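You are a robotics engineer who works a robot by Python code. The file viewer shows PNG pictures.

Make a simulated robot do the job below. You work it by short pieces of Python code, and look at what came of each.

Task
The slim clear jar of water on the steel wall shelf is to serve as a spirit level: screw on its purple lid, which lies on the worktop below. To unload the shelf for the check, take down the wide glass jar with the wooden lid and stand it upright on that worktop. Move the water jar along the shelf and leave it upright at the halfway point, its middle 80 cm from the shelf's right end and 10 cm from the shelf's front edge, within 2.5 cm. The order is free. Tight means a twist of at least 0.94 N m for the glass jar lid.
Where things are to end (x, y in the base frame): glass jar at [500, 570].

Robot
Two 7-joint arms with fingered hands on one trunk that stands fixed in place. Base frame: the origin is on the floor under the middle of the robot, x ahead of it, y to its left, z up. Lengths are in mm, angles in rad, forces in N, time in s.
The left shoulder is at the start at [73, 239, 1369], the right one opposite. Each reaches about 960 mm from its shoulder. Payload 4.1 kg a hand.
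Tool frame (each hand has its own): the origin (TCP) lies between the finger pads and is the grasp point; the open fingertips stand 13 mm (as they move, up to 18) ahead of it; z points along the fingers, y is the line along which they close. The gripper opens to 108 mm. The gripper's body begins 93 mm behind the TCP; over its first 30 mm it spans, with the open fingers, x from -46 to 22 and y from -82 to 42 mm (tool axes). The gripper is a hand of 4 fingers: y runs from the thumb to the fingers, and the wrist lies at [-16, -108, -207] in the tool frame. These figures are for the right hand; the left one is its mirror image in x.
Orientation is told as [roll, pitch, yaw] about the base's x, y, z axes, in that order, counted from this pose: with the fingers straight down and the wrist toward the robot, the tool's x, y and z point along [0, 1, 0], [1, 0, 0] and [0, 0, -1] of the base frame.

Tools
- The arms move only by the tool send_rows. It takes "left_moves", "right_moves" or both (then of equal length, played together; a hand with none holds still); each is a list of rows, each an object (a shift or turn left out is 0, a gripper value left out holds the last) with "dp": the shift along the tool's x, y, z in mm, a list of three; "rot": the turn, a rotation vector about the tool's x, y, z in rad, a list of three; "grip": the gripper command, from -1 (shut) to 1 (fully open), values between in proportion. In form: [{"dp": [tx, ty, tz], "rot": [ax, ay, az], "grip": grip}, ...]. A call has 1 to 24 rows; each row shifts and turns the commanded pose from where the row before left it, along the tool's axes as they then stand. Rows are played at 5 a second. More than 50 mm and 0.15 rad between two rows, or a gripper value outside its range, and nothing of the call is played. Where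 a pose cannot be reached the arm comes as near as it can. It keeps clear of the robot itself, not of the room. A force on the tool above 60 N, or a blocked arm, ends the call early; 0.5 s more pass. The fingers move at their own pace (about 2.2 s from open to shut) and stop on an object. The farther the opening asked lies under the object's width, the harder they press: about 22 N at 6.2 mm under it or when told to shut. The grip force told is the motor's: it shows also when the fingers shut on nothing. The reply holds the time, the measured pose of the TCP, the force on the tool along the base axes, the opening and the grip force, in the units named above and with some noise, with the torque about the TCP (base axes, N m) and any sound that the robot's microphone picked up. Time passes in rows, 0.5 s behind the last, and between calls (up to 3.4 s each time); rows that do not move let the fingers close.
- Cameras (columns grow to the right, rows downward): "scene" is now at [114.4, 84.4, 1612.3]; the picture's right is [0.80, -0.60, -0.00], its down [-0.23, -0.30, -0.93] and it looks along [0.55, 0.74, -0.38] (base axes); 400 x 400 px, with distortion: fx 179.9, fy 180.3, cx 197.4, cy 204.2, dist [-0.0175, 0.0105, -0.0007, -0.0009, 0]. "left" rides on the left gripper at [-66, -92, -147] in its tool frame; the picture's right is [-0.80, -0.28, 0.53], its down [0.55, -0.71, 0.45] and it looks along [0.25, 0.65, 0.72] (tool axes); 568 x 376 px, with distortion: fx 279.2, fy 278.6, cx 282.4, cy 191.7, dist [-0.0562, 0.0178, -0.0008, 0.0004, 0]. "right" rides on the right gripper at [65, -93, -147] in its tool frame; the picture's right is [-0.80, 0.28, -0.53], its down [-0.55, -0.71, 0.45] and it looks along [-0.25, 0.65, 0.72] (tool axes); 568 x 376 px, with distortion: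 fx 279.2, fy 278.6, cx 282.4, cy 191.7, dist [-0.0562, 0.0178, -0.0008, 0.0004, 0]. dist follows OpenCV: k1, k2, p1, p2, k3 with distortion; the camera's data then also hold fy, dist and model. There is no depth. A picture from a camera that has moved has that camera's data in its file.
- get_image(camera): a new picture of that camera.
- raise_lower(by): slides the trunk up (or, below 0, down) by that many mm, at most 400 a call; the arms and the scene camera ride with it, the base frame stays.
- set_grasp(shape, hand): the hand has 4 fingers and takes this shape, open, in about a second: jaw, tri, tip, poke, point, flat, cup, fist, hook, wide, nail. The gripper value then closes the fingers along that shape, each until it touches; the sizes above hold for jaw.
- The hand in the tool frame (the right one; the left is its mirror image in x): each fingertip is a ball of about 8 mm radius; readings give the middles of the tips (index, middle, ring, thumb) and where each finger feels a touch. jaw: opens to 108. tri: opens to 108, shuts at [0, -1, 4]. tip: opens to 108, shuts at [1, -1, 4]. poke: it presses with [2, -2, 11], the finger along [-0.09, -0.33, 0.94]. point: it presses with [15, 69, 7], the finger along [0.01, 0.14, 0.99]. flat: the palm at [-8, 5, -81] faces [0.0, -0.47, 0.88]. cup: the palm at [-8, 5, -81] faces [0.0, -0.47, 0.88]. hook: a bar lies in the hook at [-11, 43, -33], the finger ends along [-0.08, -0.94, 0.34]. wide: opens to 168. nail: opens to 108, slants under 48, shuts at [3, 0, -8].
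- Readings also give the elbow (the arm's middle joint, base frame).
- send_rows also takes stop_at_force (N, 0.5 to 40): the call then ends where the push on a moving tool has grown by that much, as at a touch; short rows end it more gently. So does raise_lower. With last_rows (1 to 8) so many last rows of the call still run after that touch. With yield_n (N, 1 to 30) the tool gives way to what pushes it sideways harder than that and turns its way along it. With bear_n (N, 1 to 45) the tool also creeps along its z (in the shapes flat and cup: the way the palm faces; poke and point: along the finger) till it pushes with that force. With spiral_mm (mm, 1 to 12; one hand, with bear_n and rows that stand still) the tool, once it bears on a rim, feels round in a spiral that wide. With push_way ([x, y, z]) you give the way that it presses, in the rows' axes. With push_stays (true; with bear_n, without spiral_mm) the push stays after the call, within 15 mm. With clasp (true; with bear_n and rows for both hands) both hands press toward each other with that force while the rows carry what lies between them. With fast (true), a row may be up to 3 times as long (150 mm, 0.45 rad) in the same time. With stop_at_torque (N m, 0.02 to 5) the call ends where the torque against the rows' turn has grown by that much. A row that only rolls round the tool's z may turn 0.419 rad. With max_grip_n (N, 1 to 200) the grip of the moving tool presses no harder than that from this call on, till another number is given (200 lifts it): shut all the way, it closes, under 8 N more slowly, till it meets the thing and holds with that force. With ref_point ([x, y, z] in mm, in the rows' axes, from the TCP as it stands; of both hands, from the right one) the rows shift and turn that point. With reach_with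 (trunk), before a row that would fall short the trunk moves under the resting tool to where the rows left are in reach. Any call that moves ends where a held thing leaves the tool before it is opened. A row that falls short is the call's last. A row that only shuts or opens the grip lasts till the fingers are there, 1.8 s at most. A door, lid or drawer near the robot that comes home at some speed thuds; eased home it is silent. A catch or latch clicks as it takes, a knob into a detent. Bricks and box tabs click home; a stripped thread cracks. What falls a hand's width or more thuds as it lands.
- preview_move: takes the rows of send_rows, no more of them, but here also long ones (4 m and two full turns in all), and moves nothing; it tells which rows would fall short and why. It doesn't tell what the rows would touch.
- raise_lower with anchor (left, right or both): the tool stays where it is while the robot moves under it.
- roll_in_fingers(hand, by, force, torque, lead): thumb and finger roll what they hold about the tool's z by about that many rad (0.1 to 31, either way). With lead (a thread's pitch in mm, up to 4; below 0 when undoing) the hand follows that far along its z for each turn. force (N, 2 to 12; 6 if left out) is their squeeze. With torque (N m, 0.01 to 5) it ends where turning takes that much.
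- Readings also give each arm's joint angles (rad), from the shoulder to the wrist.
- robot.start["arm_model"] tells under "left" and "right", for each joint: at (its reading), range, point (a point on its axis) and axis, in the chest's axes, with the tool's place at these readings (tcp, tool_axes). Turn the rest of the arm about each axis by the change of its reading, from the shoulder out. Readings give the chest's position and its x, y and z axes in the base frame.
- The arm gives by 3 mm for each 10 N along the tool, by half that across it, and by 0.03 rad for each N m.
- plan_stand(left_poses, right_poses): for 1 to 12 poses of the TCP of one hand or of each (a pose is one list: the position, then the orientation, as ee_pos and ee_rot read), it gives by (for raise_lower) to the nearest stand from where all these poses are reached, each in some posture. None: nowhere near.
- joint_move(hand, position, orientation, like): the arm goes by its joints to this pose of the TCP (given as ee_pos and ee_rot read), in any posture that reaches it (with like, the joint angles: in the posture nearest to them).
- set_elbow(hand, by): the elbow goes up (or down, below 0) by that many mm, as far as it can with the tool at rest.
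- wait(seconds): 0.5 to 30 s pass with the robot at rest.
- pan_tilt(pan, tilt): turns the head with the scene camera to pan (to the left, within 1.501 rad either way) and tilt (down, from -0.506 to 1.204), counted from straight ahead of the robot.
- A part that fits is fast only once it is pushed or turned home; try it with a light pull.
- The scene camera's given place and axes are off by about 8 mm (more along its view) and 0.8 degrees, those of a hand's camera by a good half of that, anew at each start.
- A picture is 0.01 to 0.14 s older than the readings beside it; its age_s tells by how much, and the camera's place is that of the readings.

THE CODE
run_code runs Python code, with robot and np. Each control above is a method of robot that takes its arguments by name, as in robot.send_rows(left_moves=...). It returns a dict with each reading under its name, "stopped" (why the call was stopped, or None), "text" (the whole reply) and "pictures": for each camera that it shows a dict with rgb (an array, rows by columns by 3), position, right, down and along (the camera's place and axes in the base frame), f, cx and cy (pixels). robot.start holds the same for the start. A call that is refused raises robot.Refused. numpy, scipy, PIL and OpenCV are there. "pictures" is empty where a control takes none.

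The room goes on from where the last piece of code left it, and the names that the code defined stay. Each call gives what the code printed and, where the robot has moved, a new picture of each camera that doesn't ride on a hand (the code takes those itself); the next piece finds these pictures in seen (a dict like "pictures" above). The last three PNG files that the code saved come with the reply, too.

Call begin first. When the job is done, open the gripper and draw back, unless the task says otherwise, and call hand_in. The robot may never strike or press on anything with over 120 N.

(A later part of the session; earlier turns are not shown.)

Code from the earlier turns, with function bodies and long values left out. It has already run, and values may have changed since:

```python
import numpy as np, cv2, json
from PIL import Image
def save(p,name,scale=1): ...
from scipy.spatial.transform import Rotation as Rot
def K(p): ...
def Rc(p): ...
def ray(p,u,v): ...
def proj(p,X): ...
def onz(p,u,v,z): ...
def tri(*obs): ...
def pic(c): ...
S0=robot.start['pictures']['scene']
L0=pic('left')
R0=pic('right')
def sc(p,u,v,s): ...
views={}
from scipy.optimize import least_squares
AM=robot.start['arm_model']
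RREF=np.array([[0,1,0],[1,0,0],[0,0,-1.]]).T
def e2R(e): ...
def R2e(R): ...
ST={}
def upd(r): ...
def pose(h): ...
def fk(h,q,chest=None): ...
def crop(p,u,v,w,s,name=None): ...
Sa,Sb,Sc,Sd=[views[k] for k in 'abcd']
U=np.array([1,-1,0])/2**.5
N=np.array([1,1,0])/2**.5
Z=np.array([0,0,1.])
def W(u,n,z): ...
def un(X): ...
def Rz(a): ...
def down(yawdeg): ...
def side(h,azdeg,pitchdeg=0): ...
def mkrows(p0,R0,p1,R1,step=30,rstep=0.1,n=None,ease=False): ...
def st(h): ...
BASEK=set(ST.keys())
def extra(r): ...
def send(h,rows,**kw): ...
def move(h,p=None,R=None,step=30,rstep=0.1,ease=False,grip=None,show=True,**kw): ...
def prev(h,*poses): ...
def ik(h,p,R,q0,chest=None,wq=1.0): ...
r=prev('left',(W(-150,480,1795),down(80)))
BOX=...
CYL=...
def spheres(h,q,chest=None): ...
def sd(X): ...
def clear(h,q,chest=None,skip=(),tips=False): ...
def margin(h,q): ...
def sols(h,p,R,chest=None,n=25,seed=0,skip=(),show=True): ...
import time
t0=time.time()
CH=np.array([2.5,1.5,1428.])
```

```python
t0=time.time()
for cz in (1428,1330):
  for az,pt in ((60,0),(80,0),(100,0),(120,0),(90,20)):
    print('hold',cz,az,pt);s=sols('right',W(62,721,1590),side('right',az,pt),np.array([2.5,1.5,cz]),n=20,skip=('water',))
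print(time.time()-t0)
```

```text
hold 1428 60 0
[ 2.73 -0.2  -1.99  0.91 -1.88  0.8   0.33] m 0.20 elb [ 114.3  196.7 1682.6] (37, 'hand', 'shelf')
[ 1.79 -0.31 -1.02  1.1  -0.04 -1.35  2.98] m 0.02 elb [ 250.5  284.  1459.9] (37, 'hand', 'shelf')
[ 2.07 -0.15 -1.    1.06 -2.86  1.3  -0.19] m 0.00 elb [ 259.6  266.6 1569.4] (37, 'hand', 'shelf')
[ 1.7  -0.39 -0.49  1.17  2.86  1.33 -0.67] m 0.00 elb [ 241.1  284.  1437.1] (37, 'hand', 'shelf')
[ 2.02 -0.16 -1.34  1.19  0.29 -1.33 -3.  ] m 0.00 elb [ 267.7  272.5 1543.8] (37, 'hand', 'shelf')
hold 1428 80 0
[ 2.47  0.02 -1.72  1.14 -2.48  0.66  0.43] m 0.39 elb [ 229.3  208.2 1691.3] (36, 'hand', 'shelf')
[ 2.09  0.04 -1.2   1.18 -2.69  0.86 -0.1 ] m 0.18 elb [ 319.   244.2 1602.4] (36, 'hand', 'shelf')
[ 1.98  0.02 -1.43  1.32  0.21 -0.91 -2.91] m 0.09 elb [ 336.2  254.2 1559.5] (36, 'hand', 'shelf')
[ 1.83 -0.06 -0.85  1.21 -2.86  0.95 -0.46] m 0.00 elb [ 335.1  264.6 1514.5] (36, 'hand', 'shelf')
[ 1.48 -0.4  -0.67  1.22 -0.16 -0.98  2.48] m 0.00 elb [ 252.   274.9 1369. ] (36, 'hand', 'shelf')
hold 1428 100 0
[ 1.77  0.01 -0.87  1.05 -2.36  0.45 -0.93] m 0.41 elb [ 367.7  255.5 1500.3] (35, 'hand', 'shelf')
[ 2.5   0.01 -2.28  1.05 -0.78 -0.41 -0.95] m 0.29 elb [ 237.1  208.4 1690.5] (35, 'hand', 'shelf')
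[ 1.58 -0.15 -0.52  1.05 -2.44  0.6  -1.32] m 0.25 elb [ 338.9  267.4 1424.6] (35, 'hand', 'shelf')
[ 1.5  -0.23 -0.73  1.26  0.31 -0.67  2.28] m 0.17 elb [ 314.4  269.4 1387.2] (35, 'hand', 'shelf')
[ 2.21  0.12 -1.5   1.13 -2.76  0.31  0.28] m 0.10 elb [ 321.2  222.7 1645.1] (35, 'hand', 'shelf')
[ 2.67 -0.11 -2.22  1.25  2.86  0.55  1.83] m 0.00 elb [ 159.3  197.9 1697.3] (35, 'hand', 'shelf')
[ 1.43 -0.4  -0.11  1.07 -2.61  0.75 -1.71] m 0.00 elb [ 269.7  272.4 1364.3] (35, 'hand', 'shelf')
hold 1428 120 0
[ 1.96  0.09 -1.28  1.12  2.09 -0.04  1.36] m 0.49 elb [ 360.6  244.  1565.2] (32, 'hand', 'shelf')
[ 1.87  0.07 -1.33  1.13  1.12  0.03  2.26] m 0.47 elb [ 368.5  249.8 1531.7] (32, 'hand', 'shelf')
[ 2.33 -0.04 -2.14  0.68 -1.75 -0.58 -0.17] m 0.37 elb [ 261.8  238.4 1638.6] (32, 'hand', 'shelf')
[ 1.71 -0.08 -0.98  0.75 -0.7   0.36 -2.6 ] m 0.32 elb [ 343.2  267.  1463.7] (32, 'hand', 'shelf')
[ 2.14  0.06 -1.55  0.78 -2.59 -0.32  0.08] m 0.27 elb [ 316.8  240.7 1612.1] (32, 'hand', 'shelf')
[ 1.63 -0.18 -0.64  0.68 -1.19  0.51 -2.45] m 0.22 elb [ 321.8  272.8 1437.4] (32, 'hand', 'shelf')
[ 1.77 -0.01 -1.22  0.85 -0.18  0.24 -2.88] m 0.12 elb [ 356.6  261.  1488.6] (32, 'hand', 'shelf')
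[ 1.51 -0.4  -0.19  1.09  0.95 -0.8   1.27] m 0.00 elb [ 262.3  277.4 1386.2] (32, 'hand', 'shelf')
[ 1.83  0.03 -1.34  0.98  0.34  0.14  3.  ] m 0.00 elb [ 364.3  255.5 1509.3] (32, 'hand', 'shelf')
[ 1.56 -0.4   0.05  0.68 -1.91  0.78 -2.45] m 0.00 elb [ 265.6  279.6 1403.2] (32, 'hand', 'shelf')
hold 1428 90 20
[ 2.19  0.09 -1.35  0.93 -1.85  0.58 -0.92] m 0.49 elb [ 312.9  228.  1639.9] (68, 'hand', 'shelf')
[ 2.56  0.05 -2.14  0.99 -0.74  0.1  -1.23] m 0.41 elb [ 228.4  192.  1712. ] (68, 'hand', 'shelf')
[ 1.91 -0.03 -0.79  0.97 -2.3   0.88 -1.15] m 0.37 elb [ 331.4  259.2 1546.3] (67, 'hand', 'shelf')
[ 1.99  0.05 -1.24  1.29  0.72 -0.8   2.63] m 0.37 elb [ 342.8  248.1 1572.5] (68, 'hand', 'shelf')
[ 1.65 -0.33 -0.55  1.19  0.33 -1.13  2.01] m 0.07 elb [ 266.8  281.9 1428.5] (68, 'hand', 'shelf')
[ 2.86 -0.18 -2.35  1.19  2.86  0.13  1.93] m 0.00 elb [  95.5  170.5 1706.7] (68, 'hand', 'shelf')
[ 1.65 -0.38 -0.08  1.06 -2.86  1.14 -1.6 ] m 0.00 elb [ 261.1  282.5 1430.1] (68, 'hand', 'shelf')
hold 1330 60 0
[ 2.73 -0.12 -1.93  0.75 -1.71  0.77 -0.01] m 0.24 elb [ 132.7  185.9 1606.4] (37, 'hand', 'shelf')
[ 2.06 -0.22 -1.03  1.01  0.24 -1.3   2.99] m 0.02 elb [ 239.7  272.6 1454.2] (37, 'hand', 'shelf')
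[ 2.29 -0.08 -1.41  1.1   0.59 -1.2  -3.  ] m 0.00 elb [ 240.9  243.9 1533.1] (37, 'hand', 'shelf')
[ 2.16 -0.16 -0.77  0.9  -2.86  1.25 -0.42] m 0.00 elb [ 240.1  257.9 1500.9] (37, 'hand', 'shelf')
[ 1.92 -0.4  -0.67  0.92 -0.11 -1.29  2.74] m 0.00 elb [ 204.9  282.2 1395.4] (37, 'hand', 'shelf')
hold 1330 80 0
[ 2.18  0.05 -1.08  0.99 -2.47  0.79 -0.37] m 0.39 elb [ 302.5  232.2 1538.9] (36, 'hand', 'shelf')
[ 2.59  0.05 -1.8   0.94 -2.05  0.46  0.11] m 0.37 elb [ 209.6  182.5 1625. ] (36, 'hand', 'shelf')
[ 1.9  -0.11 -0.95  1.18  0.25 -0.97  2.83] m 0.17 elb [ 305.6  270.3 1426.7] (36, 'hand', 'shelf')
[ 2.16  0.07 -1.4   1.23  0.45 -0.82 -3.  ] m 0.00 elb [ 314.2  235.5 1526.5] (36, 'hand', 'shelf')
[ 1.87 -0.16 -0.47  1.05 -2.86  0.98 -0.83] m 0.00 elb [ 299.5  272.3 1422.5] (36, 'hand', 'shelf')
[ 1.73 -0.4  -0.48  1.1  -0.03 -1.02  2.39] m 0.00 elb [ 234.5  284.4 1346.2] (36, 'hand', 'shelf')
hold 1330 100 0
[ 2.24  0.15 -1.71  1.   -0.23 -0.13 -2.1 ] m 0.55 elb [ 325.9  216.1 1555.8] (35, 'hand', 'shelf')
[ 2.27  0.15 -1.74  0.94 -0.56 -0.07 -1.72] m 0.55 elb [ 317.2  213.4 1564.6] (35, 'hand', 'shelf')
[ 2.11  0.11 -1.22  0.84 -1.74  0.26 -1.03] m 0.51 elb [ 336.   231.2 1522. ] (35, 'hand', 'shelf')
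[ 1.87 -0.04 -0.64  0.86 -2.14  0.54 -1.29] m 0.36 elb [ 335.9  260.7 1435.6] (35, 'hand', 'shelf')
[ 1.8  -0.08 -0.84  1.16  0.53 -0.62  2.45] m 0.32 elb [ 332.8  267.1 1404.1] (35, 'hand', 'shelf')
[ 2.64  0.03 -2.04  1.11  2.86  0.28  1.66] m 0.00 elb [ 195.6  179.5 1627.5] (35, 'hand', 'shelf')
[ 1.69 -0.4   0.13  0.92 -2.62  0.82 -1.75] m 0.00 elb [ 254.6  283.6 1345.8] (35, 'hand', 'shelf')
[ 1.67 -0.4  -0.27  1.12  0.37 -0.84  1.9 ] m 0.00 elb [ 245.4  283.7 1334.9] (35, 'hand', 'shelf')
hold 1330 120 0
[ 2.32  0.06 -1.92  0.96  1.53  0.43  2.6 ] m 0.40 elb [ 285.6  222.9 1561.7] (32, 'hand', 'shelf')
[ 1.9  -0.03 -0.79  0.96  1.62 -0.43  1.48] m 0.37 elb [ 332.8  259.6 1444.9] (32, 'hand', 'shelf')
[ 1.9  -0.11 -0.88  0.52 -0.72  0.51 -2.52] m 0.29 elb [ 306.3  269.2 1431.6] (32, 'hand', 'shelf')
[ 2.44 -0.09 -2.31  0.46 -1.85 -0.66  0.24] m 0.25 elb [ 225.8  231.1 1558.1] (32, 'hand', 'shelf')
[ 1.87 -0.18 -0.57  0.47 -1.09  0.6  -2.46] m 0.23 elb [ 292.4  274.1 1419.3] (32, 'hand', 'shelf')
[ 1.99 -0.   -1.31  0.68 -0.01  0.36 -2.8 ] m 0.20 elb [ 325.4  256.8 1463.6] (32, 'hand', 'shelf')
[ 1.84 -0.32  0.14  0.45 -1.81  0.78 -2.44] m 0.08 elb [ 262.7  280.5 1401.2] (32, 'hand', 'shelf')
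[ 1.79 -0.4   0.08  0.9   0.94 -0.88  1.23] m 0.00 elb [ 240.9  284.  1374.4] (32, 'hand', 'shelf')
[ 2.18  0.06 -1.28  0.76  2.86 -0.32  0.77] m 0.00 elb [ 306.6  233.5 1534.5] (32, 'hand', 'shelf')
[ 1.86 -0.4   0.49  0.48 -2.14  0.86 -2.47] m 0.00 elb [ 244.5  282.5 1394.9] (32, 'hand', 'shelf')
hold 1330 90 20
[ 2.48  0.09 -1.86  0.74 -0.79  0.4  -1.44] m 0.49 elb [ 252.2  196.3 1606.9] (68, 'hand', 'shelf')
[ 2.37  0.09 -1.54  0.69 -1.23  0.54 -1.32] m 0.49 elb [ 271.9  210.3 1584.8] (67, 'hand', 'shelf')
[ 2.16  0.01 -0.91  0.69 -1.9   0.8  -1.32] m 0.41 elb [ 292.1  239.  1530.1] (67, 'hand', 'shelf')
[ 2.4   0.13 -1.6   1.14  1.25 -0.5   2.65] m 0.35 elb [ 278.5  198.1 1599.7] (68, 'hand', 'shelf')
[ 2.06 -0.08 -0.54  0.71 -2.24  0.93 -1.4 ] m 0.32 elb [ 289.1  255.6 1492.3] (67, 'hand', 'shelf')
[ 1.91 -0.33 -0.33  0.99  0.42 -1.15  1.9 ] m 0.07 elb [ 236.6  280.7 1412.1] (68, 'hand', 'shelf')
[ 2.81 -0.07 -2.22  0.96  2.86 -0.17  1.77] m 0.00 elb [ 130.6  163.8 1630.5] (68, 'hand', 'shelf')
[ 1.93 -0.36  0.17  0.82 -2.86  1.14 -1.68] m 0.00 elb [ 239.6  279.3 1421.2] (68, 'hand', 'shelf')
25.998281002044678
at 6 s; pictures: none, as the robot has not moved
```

```python
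for cz in (1428,):
  for az,P in ((10,W(-278,783,1600)),(30,W(-278,783,1600)),(30,W(-380,640,1620)),(50,W(-450,540,1620)),(0,W(-250,540,1620)),(-20,W(0,540,1620))):
    print('wide',cz,az,un(P));s=sols('left',P,side('left',az),np.array([2.5,1.5,cz]),n=20,skip=('wide',))
```

```text
wide 1428 10 [-278.  783. 1600.]
[-0.54  1.17  1.47  1.95 -2.36  1.12 -1.16] m 0.51 elb [-457.5  381.6 1338.5] (42, 'hand', 'shelf')
[-0.17  1.09  1.42  1.97 -2.42  1.31 -1.41] m 0.44 elb [-397.1  440.  1281.9] (42, 'hand', 'shelf')
[-0.34  1.11  1.13  2.2   0.48 -1.24  2.22] m 0.31 elb [-422.5  413.5 1293.9] (42, 'hand', 'shelf')
[ 0.27  0.98  1.42  2.   -2.56  1.53 -1.76] m 0.30 elb [-292.7  513.1 1251.7] (42, 'hand', 'shelf')
[ 1.05  0.78  1.17  2.14  0.02 -1.79  0.96] m 0.21 elb [ -66.6  602.  1352.6] (7, 'fore', 'shelf')
[2.92 0.88 2.03 2.21 2.71 1.04 1.87] m 0.05 elb [-146.   366.4 1819.3] (42, 'hand', 'shelf')
[-1.11  1.21  1.3   2.17  0.34 -0.88  2.82] m 0.04 elb [-499.1  310.7 1438.2] (42, 'hand', 'shelf')
[ 0.85  0.82  1.52  2.07 -2.86  1.75 -2.31] m 0.00 elb [-127.9  588.1 1302.2] (20, 'fore', 'shelf')
wide 1428 30 [-278.  783. 1600.]
[ 1.92  0.49  1.47  2.13 -0.55 -1.14  0.08] m 0.38 elb [ 104.2  514.2 1610.2] (42, 'hand', 'shelf')
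[ 1.06  0.62  1.03  2.15 -0.41 -1.5   1.04] m 0.36 elb [ -11.6  585.7 1328.4] (17, 'fore', 'shelf')
[ 0.64  0.8   0.88  2.18 -0.24 -1.61  1.53] m 0.34 elb [-153.   564.9 1255.6] (32, 'fore', 'shelf')
[-0.51  1.28  0.98  2.22  0.14 -1.52  2.63] m 0.29 elb [-442.6  417.  1361.8] (42, 'hand', 'shelf')
[-0.47  1.28  1.35  2.12 -2.77  1.52 -0.87] m 0.09 elb [-443.7  417.2 1367.4] (42, 'hand', 'shelf')
[ 2.28  2.52 -2.03  2.27  0.14 -1.39  2.82] m 0.05 elb [-453.8  365.7 1417.9] (42, 'hand', 'shelf')
[ 1.02  2.57 -1.41  2.28  0.2  -1.1  -2.67] m 0.00 elb [-422.5  284.9 1645.8] (42, 'hand', 'shelf')
[-0.11  1.16  1.26  2.15 -2.86  1.59 -1.16] m 0.00 elb [-389.   462.2 1304.1] (42, 'hand', 'shelf')
wide 1428 30 [-380.  640. 1620.]
[-0.81  1.01  1.92  2.23 -2.38  1.46 -1.04] m 0.28 elb [-494.7  282.1 1344.8] (100, 'hand', 'shelf')
[ 2.44  0.78  1.24  2.25 -0.79 -1.41 -0.4 ] m 0.27 elb [ -41.7  446.1 1770. ] (100, 'hand', 'shelf')
[ 1.43  0.96  1.15  2.3  -0.41 -1.93  0.5 ] m 0.07 elb [ -79.9  609.9 1497.2] (-30, 'fore', 'shelf')
[ 0.57  1.06  1.26  2.39  0.08 -2.01  1.34] m 0.00 elb [-243.   567.1 1315.2] (78, 'fore', 'shelf')
[-1.15  0.93  1.58  2.47  0.44 -1.28  2.71] m 0.00 elb [-512.9  208.2 1402.1] (100, 'hand', 'shelf')
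[ 0.52  1.07  1.72  2.32 -2.86  1.99 -2.1 ] m 0.00 elb [-267.5  552.7 1304.6] (90, 'fore', 'shelf')
[2.97 0.69 1.71 2.47 2.79 1.08 1.9 ] m 0.00 elb [-111.1  305.5 1842.2] (100, 'hand', 'shelf')
wide 1428 50 [-450.  540. 1620.]
[ 2.31  0.87  1.01  2.37 -0.77 -1.41 -0.3 ] m 0.15 elb [ -54.1  483.9 1740.4] (163, 'fore', 'water')
[ 1.93  0.99  1.02  2.37 -0.72 -1.63  0.02] m 0.14 elb [ -74.5  561.6 1643. ] (99, 'fore', 'shelf')
[-0.27  1.09  2.09  2.42 -2.74  2.01 -1.62] m 0.00 elb [-427.8  402.5 1289.9] (182, 'hand', 'shelf')
wide 1428 0 [-250.  540. 1620.]
[-0.94  0.88  2.08  2.34 -1.75  1.2  -1.11] m 0.17 elb [-503.1  215.2 1346.5] (159, 'hand', 'shelf')
[-0.06  1.19  1.98  2.34 -1.94  2.01 -1.37] m 0.00 elb [-396.3  458.3 1312.9] (159, 'hand', 'shelf')
wide 1428 -20 [  -0.  540. 1620.]
[-0.23  1.52  1.44  2.51 -1.98  1.55 -0.63] m 0.00 elb [-407.2  472.6 1442.4] (108, 'fore', 'shelf')
at 6 s; pictures: none, as the robot has not moved
```

```python
def Q(h): return np.array(ST[h+'_joint angles'],float)
def jpath(h,q1,q0=None,chest=None,skip=()):
    q0=Q(h) if q0 is None else q0
    p0=fk(h,q0,chest)[0];p1=fk(h,q1,chest)[0];dev=0;cl=(1e9,);zm=1e9;P=[]
    for t in np.linspace(0,1,21):
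        q=q0+(q1-q0)*t;p=fk(h,q,chest)[0];d=p1-p0;s=np.clip((p-p0)@d/(d@d+1e-9),0,1)
        dev=max(dev,np.linalg.norm(p-p0-s*d));c=clear(h,q,chest,skip,True);cl=min(cl,c);zm=min(zm,p[2]);P.append(p)
    print('dev',round(dev),'clear',cl,'zmin',round(zm),un(P[::4]).round().tolist())
for h,P,R,qs in [('right',W(300,480,1680),side('right',90,10),[[2.2,.2,-1.5,1.5,-1.8,.6,-.9],[2.2,.3,-1.6,1.6,.7,-.7,2.4]]),
                 ('left',W(-330,500,1660),side('left',5,5),[[-.7,1,1.9,2.1,-1.9,1.2,-1.1],[-.7,1,1.6,2.3,.6,-1.3,2.4]])]:
    for q0 in qs:
        q,e=ik(h,P,R,q0,wq=3);print(h,q.round(2),round(e,1),un(fk(h,q)[2][3]));jpath(h,q)
```

```text
right [ 2.09  0.98 -1.26  1.63 -1.55  0.53 -1.08] 0.0 [ 529.1  -22.9 1621.8]
dev 294 clear (177, 'tip', 'plates') zmin 1680 [[280.0, 299.0, 1819.0], [410.0, 370.0, 1926.0], [428.0, 372.0, 2053.0], [321.0, 374.0, 2072.0], [227.0, 422.0, 1915.0], [300.0, 480.0, 1680.0]]
right [ 2.05  1.   -1.31  2.    0.95 -0.57  2.76] 0.0 [ 538.7  -26.9 1609.6]
dev 116 clear (177, 'tip', 'plates') zmin 1680 [[280.0, 299.0, 1819.0], [338.0, 384.0, 1805.0], [374.0, 451.0, 1790.0], [380.0, 493.0, 1767.0], [352.0, 505.0, 1730.0], [300.0, 480.0, 1680.0]]
left [-1.1   1.02  2.43  2.   -1.62  1.48 -1.32] 0.0 [-513.8  224.2 1361.6]
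dev 341 clear (108, 'fore', 'shelf') zmin 1660 [[-33.0, 484.0, 1797.0], [-52.0, 690.0, 1886.0], [-218.0, 697.0, 2005.0], [-305.0, 495.0, 1998.0], [-216.0, 420.0, 1839.0], [-330.0, 500.0, 1660.0]]
left [-0.97  1.08  2.38  2.4   1.45 -1.61  2.18] 0.1 [-507.8  264.4 1342.4]
dev 155 clear (55, 'tip', 'water') zmin 1643 [[-33.0, 484.0, 1797.0], [-22.0, 552.0, 1730.0], [-55.0, 596.0, 1680.0], [-132.0, 613.0, 1651.0], [-239.0, 587.0, 1643.0], [-330.0, 500.0, 1660.0]]
at 6 s; pictures: none, as the robot has not moved
```

```python
def jm(h,P,R,like=None):
    kw={} if like is None else {'like':[float(x) for x in like]}
    try:
        r=upd(robot.joint_move(hand=h,position=[float(x) for x in P],orientation=R2e(R).tolist(),**kw))
    except robot.Refused as e:
        print('REFUSED',e);return None
    extra(r)
    if r['stopped']: print('STOPPED',r['stopped'])
    st(h);return r
r=jm('right',W(300,480,1680),side('right',90,10),[2.09,0.98,-1.26,1.63,-1.55,0.53,-1.08])
upd(robot.pan_tilt(pan=0.8,tilt=0.2))
R1=pic('right');save(R1,'r.png',2)
```

```text
right t 10.6 unz [ 300.   482.2 1678.8] rot [1.392, -0.003, 0.003] F [-0.8, 0.1, 0.3] T [0.01, -0.04, -0.04] w 107.6 gf 0.0 q [2.302, 1.018, -1.59, 1.639, -1.346, 0.319, -1.143] elb [ 493.7  -49.6 1668.7] chest z 1368.8
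at 12 s; pictures: scene, r.png
```

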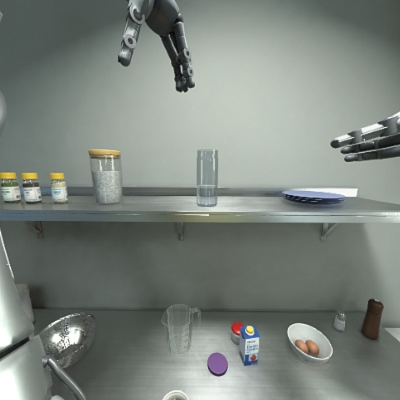

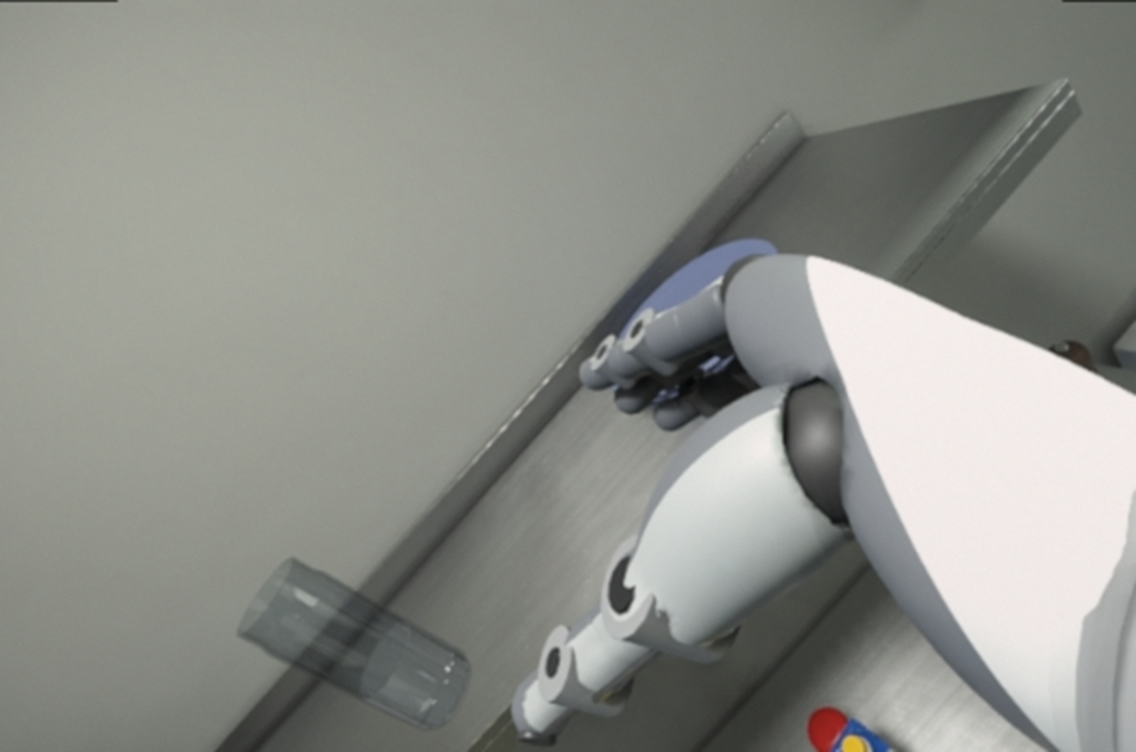

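```python
S1=pic('scene')
P=W(-330,500,1790);R=side('left',5,10)
q,e=ik('left',P,R,[-1.0,1.3,2.2,1.9,-1.6,1.3,-1.2],wq=3);print(q,e);jpath('left',q)
s=sols('left',P,R,n=20)
```

```text
[-0.718  1.657  2.566  1.71  -2.122  2.007 -1.595] 51.98408277875076
dev 391 clear (119, 'fore', 'shelf') zmin 1769 [[-33.0, 483.0, 1798.0], [-42.0, 616.0, 1991.0], [-184.0, 482.0, 2158.0], [-202.0, 270.0, 2069.0], [-131.0, 360.0, 1904.0], [-326.0, 532.0, 1769.0]]
[ 1.72  2.44 -0.21  1.56 -1.72  1.81 -1.52] m 0.12 elb [-461.8  304.9 1490.1] (275, 'fore', 'shelf')
[ 2.96  0.45  0.99  1.63 -1.67 -1.48  0.07] m 0.00 elb [ -51.8  226.6 1790.4] (278, 'hand', 'wide')
[ 1.71  2.57 -0.34  1.98  1.59 -1.67  2.02] m 0.00 elb [-470.9  264.  1478.3] (278, 'hand', 'wide')
[2.97 0.41 0.97 2.04 1.49 1.45 2.83] m 0.00 elb [ -41.3  215.2 1789. ] (278, 'hand', 'wide')
at 12 s; pictures: none, as the robot has not moved
```

```python
CH=np.array([2.4,1.5,1428.])
for P,az,pt in [(W(-420,520,1620),20,5),(W(-330,560,1610),10,5),(W(-300,660,1600),12,5),(W(-278,783,1600),15,5),(W(-278,783,1600),15,15),(W(-450,500,1640),20,15)]:
    q,e=ik('left',P,side('left',az,pt),[-.7,1,1.9,2.1,-1.9,1.2,-1.1],CH,wq=3);print(un(P),az,q.round(2),round(e,1),un(fk('left',q,CH)[2][3]),clear('left',q,CH,('wide',)))
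qa=np.array([-0.6,1.7,1.7,1.9,1.6,-0.7,1.2]);qb=np.array([-0.7,1.5,1.9,1.9,0.5,0,0.5])
qc=np.array([-0.9,1.1,2.1,2.2,-1.9,1.3,-1.1])
for a,b in((Q('left'),qa),(qa,qb),(qb,qc),(Q('left'),qb)): jpath('left',b,a,CH)
```

```text
[-420.  520. 1620.] 20 [-0.95  0.75  2.22  2.13 -1.83  1.37 -1.39] 0.0 [-495.2  169.2 1323.1] (196, 'hand', 'shelf')
[-330.  560. 1610.] 10 [-0.88  0.87  2.09  2.23 -1.84  1.35 -1.28] 0.0 [-497.9  223.6 1328.2] (150, 'hand', 'shelf')
[-300.  660. 1600.] 12 [-0.83  1.03  1.83  2.18 -2.13  1.29 -1.13] 0.0 [-495.1  289.3 1353. ] (72, 'hand', 'shelf')
[-278.  783. 1600.] 15 [-0.77  1.26  1.55  1.97 -2.39  1.19 -0.99] 0.0 [-477.1  364.4 1398. ] (53, 'hand', 'shelf')
[-278.  783. 1600.] 15 [-0.89  1.33  1.64  1.89 -2.26  1.28 -1.1 ] 0.0 [-478.4  365.9 1439.1] (64, 'hand', 'spice')
[-450.  500. 1640.] 20 [-1.11  0.78  2.3   1.97 -1.73  1.47 -1.55] 0.0 [-505.7  148.  1376.4] (232, 'hand', 'shelf')
dev 108 clear (117, 'fore', 'shelf') zmin 1827 [[-34.0, 483.0, 1857.0], [16.0, 551.0, 1836.0], [43.0, 600.0, 1827.0], [41.0, 630.0, 1835.0], [7.0, 638.0, 1856.0], [-51.0, 615.0, 1880.0]]
dev 45 clear (124, 'fore', 'shelf') zmin 1881 [[-51.0, 615.0, 1880.0], [-101.0, 614.0, 1919.0], [-151.0, 599.0, 1951.0], [-196.0, 572.0, 1975.0], [-233.0, 535.0, 1989.0], [-259.0, 494.0, 1994.0]]
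dev 159 clear (85, 'tip', 'wide') zmin 1683 [[-259.0, 494.0, 1994.0], [-238.0, 423.0, 1964.0], [-184.0, 395.0, 1901.0], [-143.0, 431.0, 1819.0], [-162.0, 512.0, 1740.0], [-258.0, 582.0, 1683.0]]
dev 226 clear (117, 'fore', 'shelf') zmin 1857 [[-34.0, 483.0, 1857.0], [1.0, 602.0, 1871.0], [-17.0, 683.0, 1915.0], [-96.0, 699.0, 1971.0], [-199.0, 631.0, 2006.0], [-259.0, 494.0, 1994.0]]
at 12 s; pictures: none, as the robot has not moved
```

```python
upd(robot.raise_lower(by=55));st('left')
qd=np.array([-0.95,1.0,2.25,1.8,-1.6,0.5,-1.3]);qe=np.array([-0.95,0.75,2.22,2.13,-1.83,1.37,-1.39])
for a,b in((Q('left'),qa),(qa,qb),(qb,qd),(qd,qe)): jpath('left',b,a)
def jq(h,q):
    p,R,_=fk(h,q);return jm(h,p,R,q)
r=jq('left',qa)
if r is not None: r=jq('left',qb)
```

```text
left t 13.4 unz [ -32.1  487.8 1850. ] rot [-0.004, -0.001, 0.0] F [1.7, 0.4, -0.1] T [-0.03, 0.01, 0.0] w 107.7 gf 0.1 q [0.145, 2.56, 0.913, 1.138, 2.297, -1.97, 0.442] elb [-268.   342.  1756.3] chest z 1422.3
dev 108 clear (114, 'fore', 'shelf') zmin 1821 [[-32.0, 485.0, 1852.0], [17.0, 553.0, 1830.0], [45.0, 602.0, 1821.0], [43.0, 632.0, 1829.0], [9.0, 640.0, 1850.0], [-49.0, 617.0, 1875.0]]
dev 45 clear (122, 'fore', 'shelf') zmin 1875 [[-49.0, 617.0, 1875.0], [-99.0, 616.0, 1913.0], [-149.0, 601.0, 1945.0], [-195.0, 574.0, 1969.0], [-232.0, 537.0, 1983.0], [-257.0, 496.0, 1988.0]]
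dev 70 clear (162, 'fore', 'shelf') zmin 1880 [[-257.0, 496.0, 1988.0], [-320.0, 461.0, 1981.0], [-352.0, 423.0, 1965.0], [-361.0, 404.0, 1942.0], [-372.0, 419.0, 1914.0], [-418.0, 455.0, 1880.0]]
dev 30 clear (116, 'tip', 'shelf') zmin 1615 [[-418.0, 455.0, 1880.0], [-407.0, 481.0, 1835.0], [-402.0, 503.0, 1784.0], [-404.0, 517.0, 1730.0], [-410.0, 523.0, 1672.0], [-420.0, 520.0, 1615.0]]
REFUSED it found no way there; nothing moved
at 13 s; pictures: scene
```

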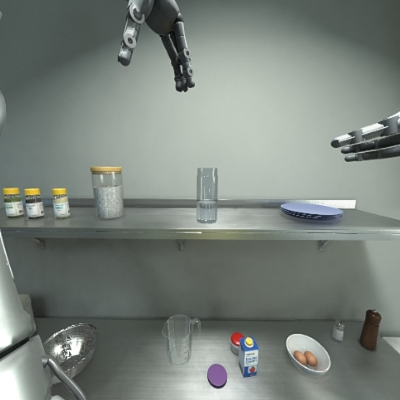

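```python
S2=seen['scene']
r=jq('left',qb)
if r is None: r=jq('left',qd)
```

```text
REFUSED it found no way there; nothing moved
REFUSED it found no way there; nothing moved
at 13 s; pictures: scene
```

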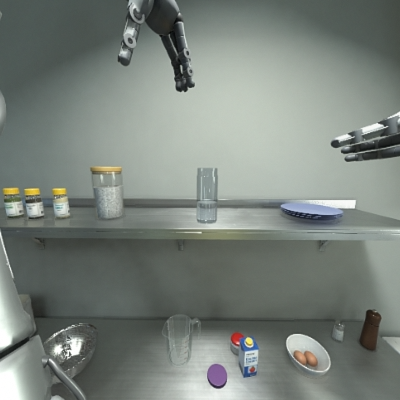

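```python
pa,Ra,_=fk('left',qa);print(un(pa),R2e(Ra),Ra[:,2])
r=prev('left',(pa,Ra))
qh=Q('left')*0.5+qa*0.5;ph,Rh,_=fk('left',qh);print(un(ph),R2e(Rh),Rh[:,2])
r=prev('left',(ph,Rh))
for q in(qb,qd,qe):
    p,R,_=fk('left',q);print(un(p),R2e(R),robot.plan_stand(left_poses=[p.tolist()+R2e(R).tolist()])['text'])
```

```text
[ -49.   617.  1874.6] [-1.314 -0.853  0.707] [ 0.773 -0.612 -0.167]
every row is in reach
left fingertips at the last pose, as now bent (base frame): [[430.0, 487.0, 1928.0], [437.0, 499.0, 1916.0], [441.0, 514.0, 1906.0], [373.0, 447.0, 1826.0]]
[  47.6  619.6 1823.2] [-0.508 -0.436  0.177] [ 0.448 -0.414 -0.792]
every row is in reach
left fingertips at the last pose, as now bent (base frame): [[526.0, 403.0, 1852.0], [526.0, 420.0, 1843.0], [526.0, 438.0, 1839.0], [417.0, 399.0, 1795.0]]
[-257.2  495.9 1988.1] [ 2.541 -0.669 -2.016] by: 0.0
[-417.7  454.9 1879.9] [-2.396 -0.299  1.607] by: 0.0
[-419.9  520.3 1614.7] [-1.486  0.006  1.92 ] by: 0.0
at 13 s; pictures: scene
```

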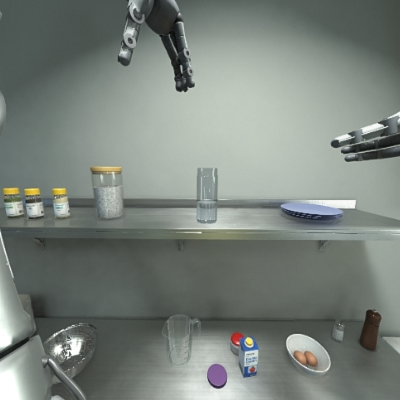

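```python
L1=pic('left')
move('left',ph,Rh);print(clear('left',Q('left')));L2=pic('left')
if clear('left',Q('left'))[0]>80:
    move('left',pa,Ra);print(clear('left',Q('left')));L3=pic('left')
save(L2,'l2.png',2);save(L3,'l3.png',2)
```

```text
>> left joints allow a turn about the tool's z of: [1.571, -1.396]
left t 16.0 unz [  46.1  617.  1825.1] rot [-0.503, -0.435, 0.174] F [-1.1, 0.1, 0.3] T [0.02, -0.03, 0.0] w 107.6 gf 0.2 q [0.154, 2.194, 0.833, 1.518, 2.093, -1.246, 0.771] elb [-328.7  432.9 1666.9] chest z 1421.8
(172, 'hand', 'water')
  >> left joints allow a turn about the tool's z of: [2.269, -2.443]
left t 18.7 unz [ -47.9  617.  1874.8] rot [-1.311, -0.849, 0.708] F [0.2, 0.3, 0.0] T [0.03, 0.01, -0.02] w 107.6 gf 0.1 q [0.379, 1.646, 0.969, 1.92, 1.485, -0.984, 1.21] elb [-350.8  515.8 1487.5] chest z 1420.7
(60, 'fore', 'shelf')
at 19 s; pictures: scene, l2.png, l3.png
```

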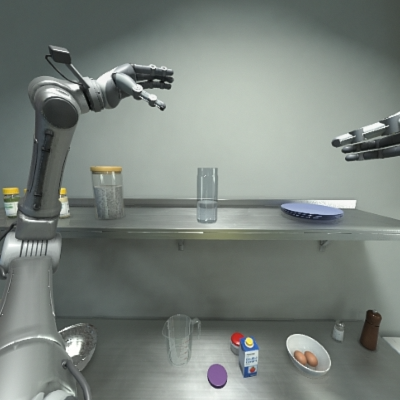

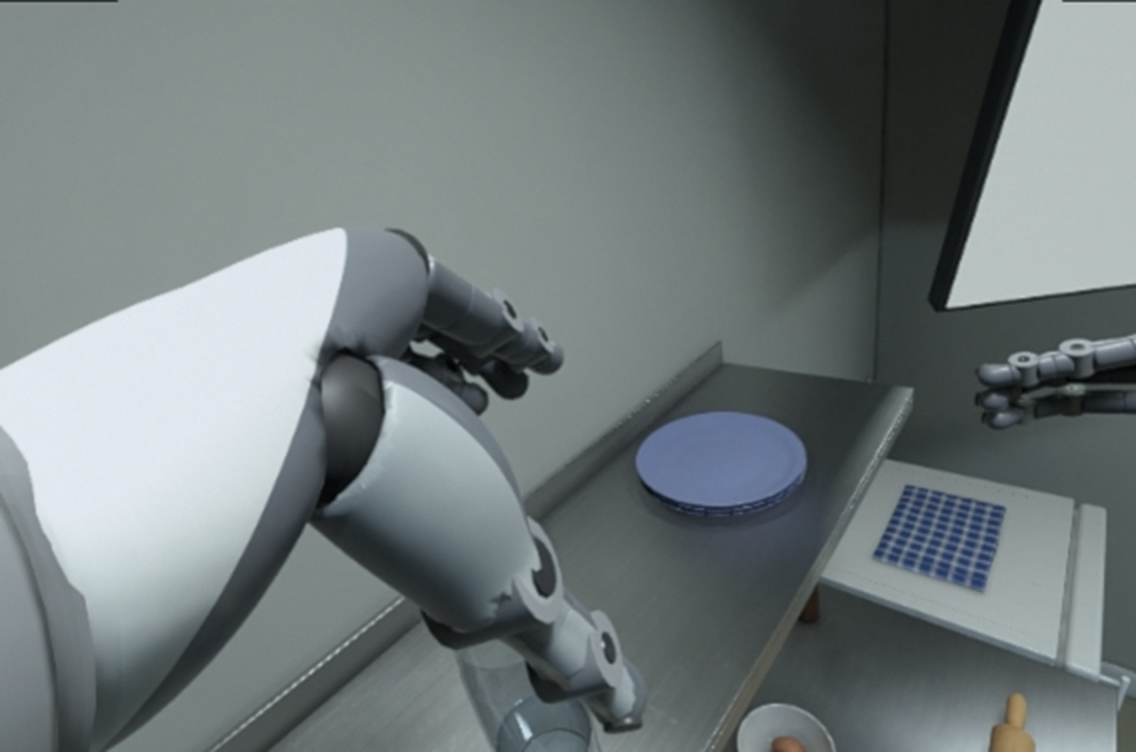

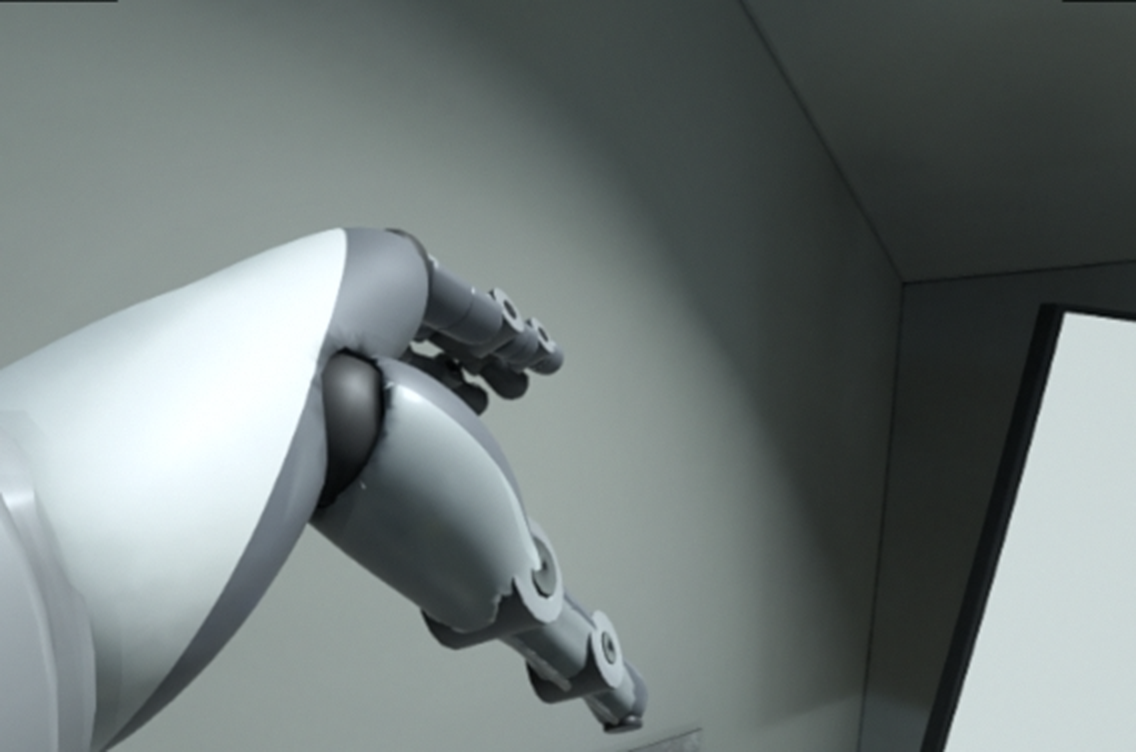

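```python
jpath('left',qb);jpath('left',qd)
r=jq('left',qb)
```

```text
dev 69 clear (60, 'fore', 'shelf') zmin 1876 [[-49.0, 613.0, 1876.0], [-104.0, 628.0, 1905.0], [-162.0, 623.0, 1931.0], [-215.0, 598.0, 1953.0], [-249.0, 553.0, 1972.0], [-258.0, 497.0, 1986.0]]
dev 156 clear (60, 'fore', 'shelf') zmin 1876 [[-49.0, 613.0, 1876.0], [-218.0, 673.0, 1913.0], [-394.0, 623.0, 1916.0], [-466.0, 497.0, 1912.0], [-426.0, 425.0, 1904.0], [-419.0, 456.0, 1878.0]]
left t 21.2 unz [-257.1  496.5 1986.3] rot [2.543, -0.67, -2.015] F [0.4, -0.2, 0.7] T [0.0, 0.0, 0.0] w 107.6 gf 0.0 q [-0.688, 1.497, 1.895, 1.916, 0.529, -0.014, 0.468] elb [-446.7  415.6 1461.7] chest z 1421.9
at 21 s; pictures: scene
```

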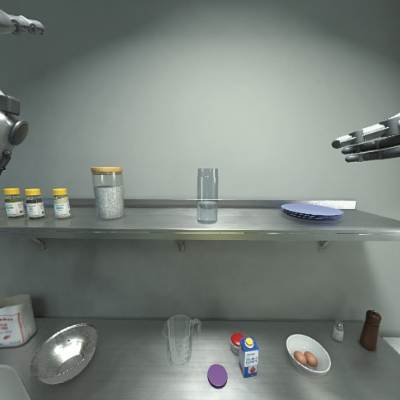

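```python
S3=seen['scene']
r=jq('left',qd)
if r is not None:
    L4=pic('left')
    r=jm('left',W(-420,500,1640),side('left',20,5),qe)
L5=pic('left');save(L5,'l5.png',2)
upd(robot.pan_tilt(pan=1.15,tilt=0.6));S4=pic('scene');save(S4,'s4.png',3)
```

```text
left t 24.1 unz [-422.1  453.3 1879.9] rot [-2.394, -0.3, 1.609] F [-0.2, 0.5, -0.7] T [0.02, -0.02, 0.0] w 107.6 gf 0.0 q [-0.97, 0.991, 2.253, 1.796, -1.578, 0.485, -1.311] elb [-508.6  240.6 1374.3] chest z 1421.5
left t 25.7 unz [-419.9  499.6 1639.5] rot [-1.483, -0.002, 1.923] F [0.1, -0.1, 0.4] T [0.01, -0.01, -0.01] w 107.6 gf 0.1 q [-1.018, 0.763, 2.304, 2.107, -1.775, 1.398, -1.381] elb [-499.4  156.9 1342.6] chest z 1424.3
at 27 s; pictures: scene, l5.png, s4.png
```

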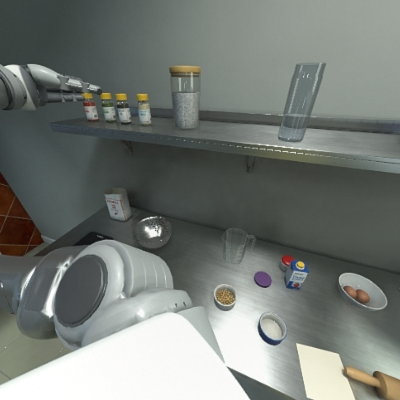

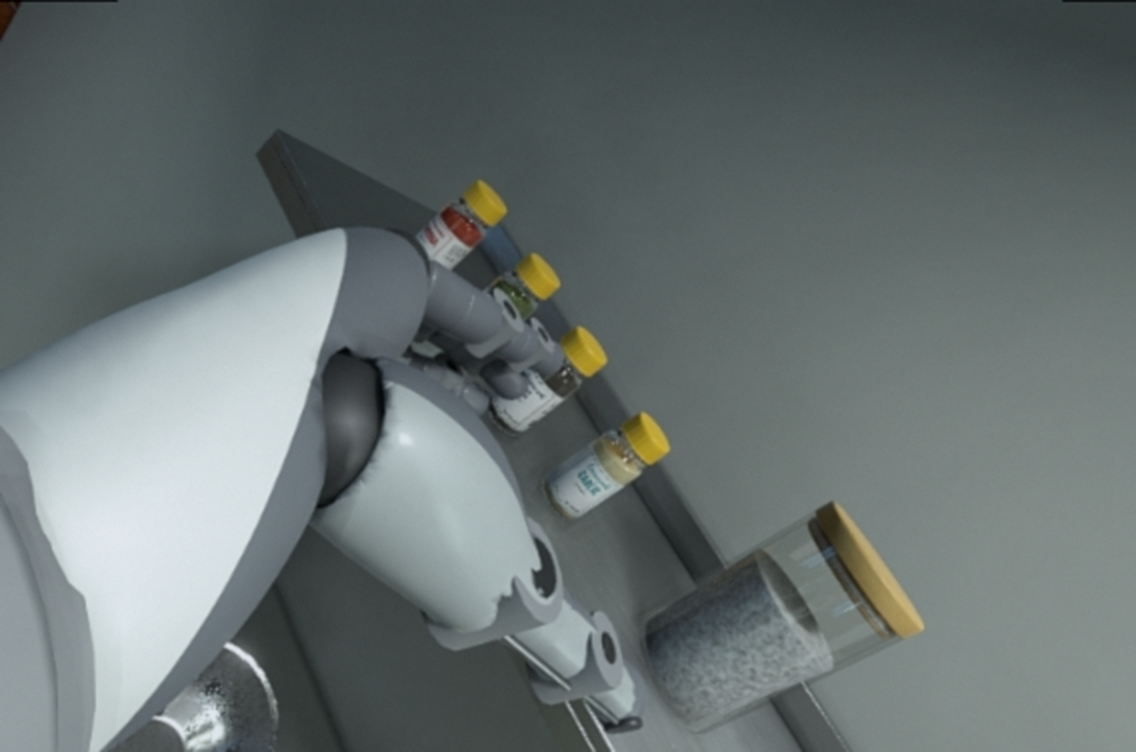

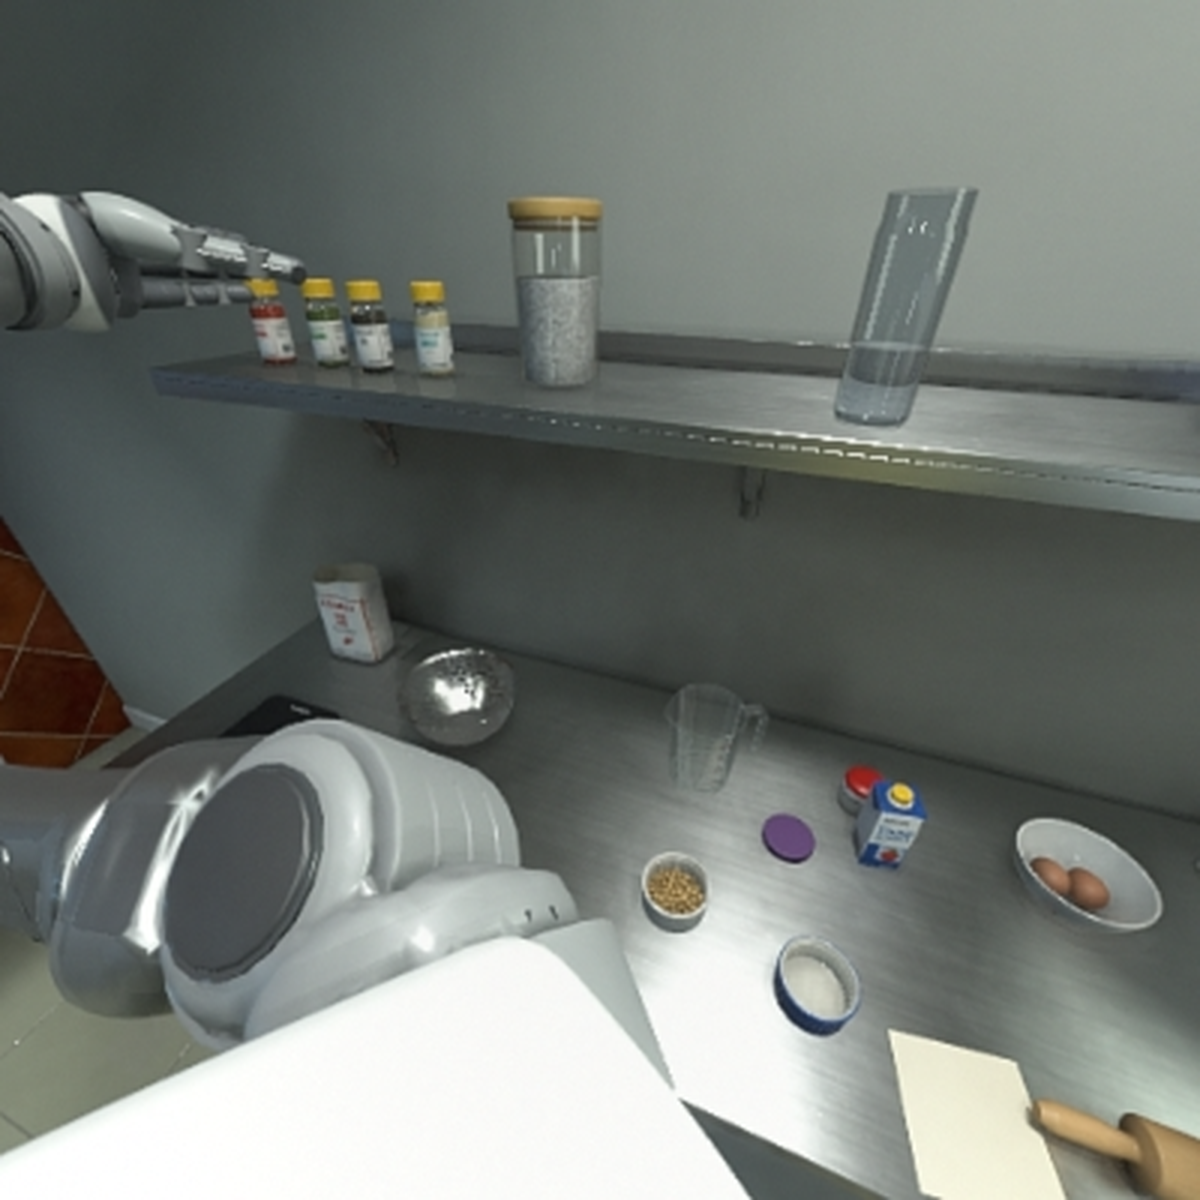

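```python
def blob(p,u,v,kind,rad=14):
    hsv=cv2.cvtColor(p['rgb'].astype('uint8'),cv2.COLOR_RGB2HSV).astype(int)
    H,S_,V=hsv[...,0],hsv[...,1],hsv[...,2]
    m={'purple':(H>120)&(H<155)&(S_>60),'yellow':(H>18)&(H<34)&(S_>150)&(V>80)}[kind].astype('uint8')
    n,lab,stt,cen=cv2.connectedComponentsWithStats(m)
    c=[(np.hypot(*(cen[i]-[u,v])),i) for i in range(1,n) if stt[i,4]>4]
    if not c or min(c)[0]>rad: return None
    return cen[min(c)[1]]
V={'S0':S0,'Sa':Sa,'Sb':Sb,'Sc':Sc,'Sd':Sd,'S1':S1,'S2':S2,'S3':S3,'S4':S4,'L0':L0,'L1':L1,'L2':L2,'L3':L3,'L5':L5,'R0':R0,'R1':R1}
OBS=[]
def ob(lm,k,u,v,s=1,w=1): OBS.append((lm,k,(u+.5)/s-.5,(v+.5)/s-.5,w))
for k,u,v,s in [('R0',608,253,2),('Sa',555,336,2),('Sb',298,265,2),('R1',1067,79,2),('L2',913,389,2)]: ob('FR',k,u,v,s,.7)
for k,u,v,s in [('L0',604,6,2),('R0',553,93,2),('Sa',467,307,2),('Sb',201,239,2),('R1',787,112,2),('L2',721,342,2),('L3',701,728,2)]: ob('BR',k,u,v,s,.7)
for k,u,v,s in [('L5',278,129,2),('S4',152,368,3),('Sc',262,260,2)]: ob('FL',k,u,v,s,.7)
for k,u,v,s in [('S0',846,1148,3),('L0',917,499,2),('R0',204,579,2),('Sa',377,733,2),('Sb',211,703,2),('Sd',484,451,2),('S4',888,1030,3)]: ob('P1',k,u,v,s)
for k,u,v,s in [('L0',1015,506,2),('R0',232,653,2),('Sb',277,738,2),('Sd',508,511,2)]: ob('P2',k,u,v,s)
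for k,u,v,s in [('L0',1012,428,2),('R0',314,613,2),('Sa',489,754,2),('Sb',321,651,2),('Sd',568,501,2)]: ob('P3',k,u,v,s)
for k,u,v,s in [('S0',976,1149,3),('L0',918,426,2),('R0',286,544,2),('Sa',436,684,2),('Sb',262,627,2),('Sd',541,443,2),('S4',1016,1062,3)]: ob('P4',k,u,v,s)
def auto(lm,X,kind,keys,rad=12):
    for k in keys:
        p=V[k]
        if (X-p['position'])@p['along']<50: continue
        u,v=proj(p,X)[0];h,w=p['rgb'].shape[:2]
        if 10<u<w-10 and 10<v<h-10:
            c=blob(p,u,v,kind,rad)
            if c is not None: ob(lm,k,*c)
auto('lid',np.array([562,403,910.]),'purple',V)
auto('cap',np.array([669,337,1031.]),'yellow',V)
for i,(a,b) in enumerate([((646,438),(427,291)),((584,351),(364,290)),((537,276),(318,287))]):
    X,e=tri(sc(L5,*a,2),sc(S4,*b,3));print(un(X),e);auto('sp%d'%i,X,'yellow',['S0','S1','S2','S3','S4','L5']+(['Sc'] if i==0 else []),8)
def corr(p,x):
    q=dict(p);R=Rc(p);q['position']=np.array(p['position'])+R.T@x[3:6]
    R2=Rot.from_rotvec(x[:3]).as_matrix()@R;q['right'],q['down'],q['along']=R2;return q
CAL={'S':np.zeros(6),'L':np.zeros(6),'R':np.zeros(6)}
FIX={}
def ba():
    lms=sorted(set(o[0] for o in OBS)-set(FIX))
    X0=[tri(*[(V[k],u,v) for l,k,u,v,w in OBS if l==lm])[0] for lm in lms]
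    def f(x):
        cal={c:x[6*i:6*i+6] for i,c in enumerate('SLR')};X=dict(zip(lms,x[18:].reshape(-1,3)));X.update(FIX)
        cp={k:corr(V[k],cal[k[0]]) for k in V};res=[]
        for l,k,u,v,w in OBS: res+=list((proj(cp[k],X[l])[0]-[u,v])*w/0.6)
        for c,s in(('S',1),('L',.6),('R',.6)): res+=list(cal[c][:3]/(0.009*s))+list(cal[c][3:]/(6*s))
        return np.array(res)
    s=least_squares(f,np.r_[np.zeros(18),np.ravel(X0)],x_scale=np.r_[([.01]*3+[5]*3)*3,[5]*(3*len(lms))],loss='soft_l1')
    for i,c in enumerate('SLR'): CAL[c]=s.x[6*i:6*i+6];print(c,np.degrees(CAL[c][:3]),CAL[c][3:])
    LM=dict(zip(lms,s.x[18:].reshape(-1,3)))
    for l in lms: print(l,un(LM[l]),len([o for o in OBS if o[0]==l]))
    e=np.linalg.norm(s.fun[:2*len(OBS)].reshape(-1,2),axis=1)*.6;print('rms',np.sqrt((e**2).mean()),[(o[0],o[1],round(x,1)) for o,x in zip(OBS,e) if x>1.3])
    return LM
LM=ba()
```

```text
[-461.2  769.2 1599.4] [1.4, 1.4]
[-549.8  761.3 1598.8] [1.2, 1.2]
[-641.1  778.3 1597.9] [0.4, 0.4]
S [-0.736 -0.296  0.3  ] [-1.402  3.903 -4.038]
L [ 0.574 -0.186  0.043] [ 2.738  0.841 -1.701]
R [-0.104  0.182 -0.445] [-1.644 -2.781 -4.803]
BR [ 745.1  943.7 1548.2] 7
FL [-848.8  652.8 1508.4] 3
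FR [ 744.9  649.4 1507.3] 5
P1 [235.1 470.8 915.9] 7
P2 [253.2 344.5 919.5] 4
P3 [380.  362.6 915.4] 5
P4 [363.4 490.5 913.6] 7
cap [ 228.   706.5 1044. ] 9
lid [106.7 678.  921.4] 12
sp0 [-450.3  750.8 1606.2] 7
sp1 [-533.5  738.3 1606.5] 6
sp2 [-617.   750.2 1606.2] 5
rms 0.5282084847443677 [('FR', 'R0', np.float64(2.9))]
at 27 s; pictures: none, as the robot has not moved
```

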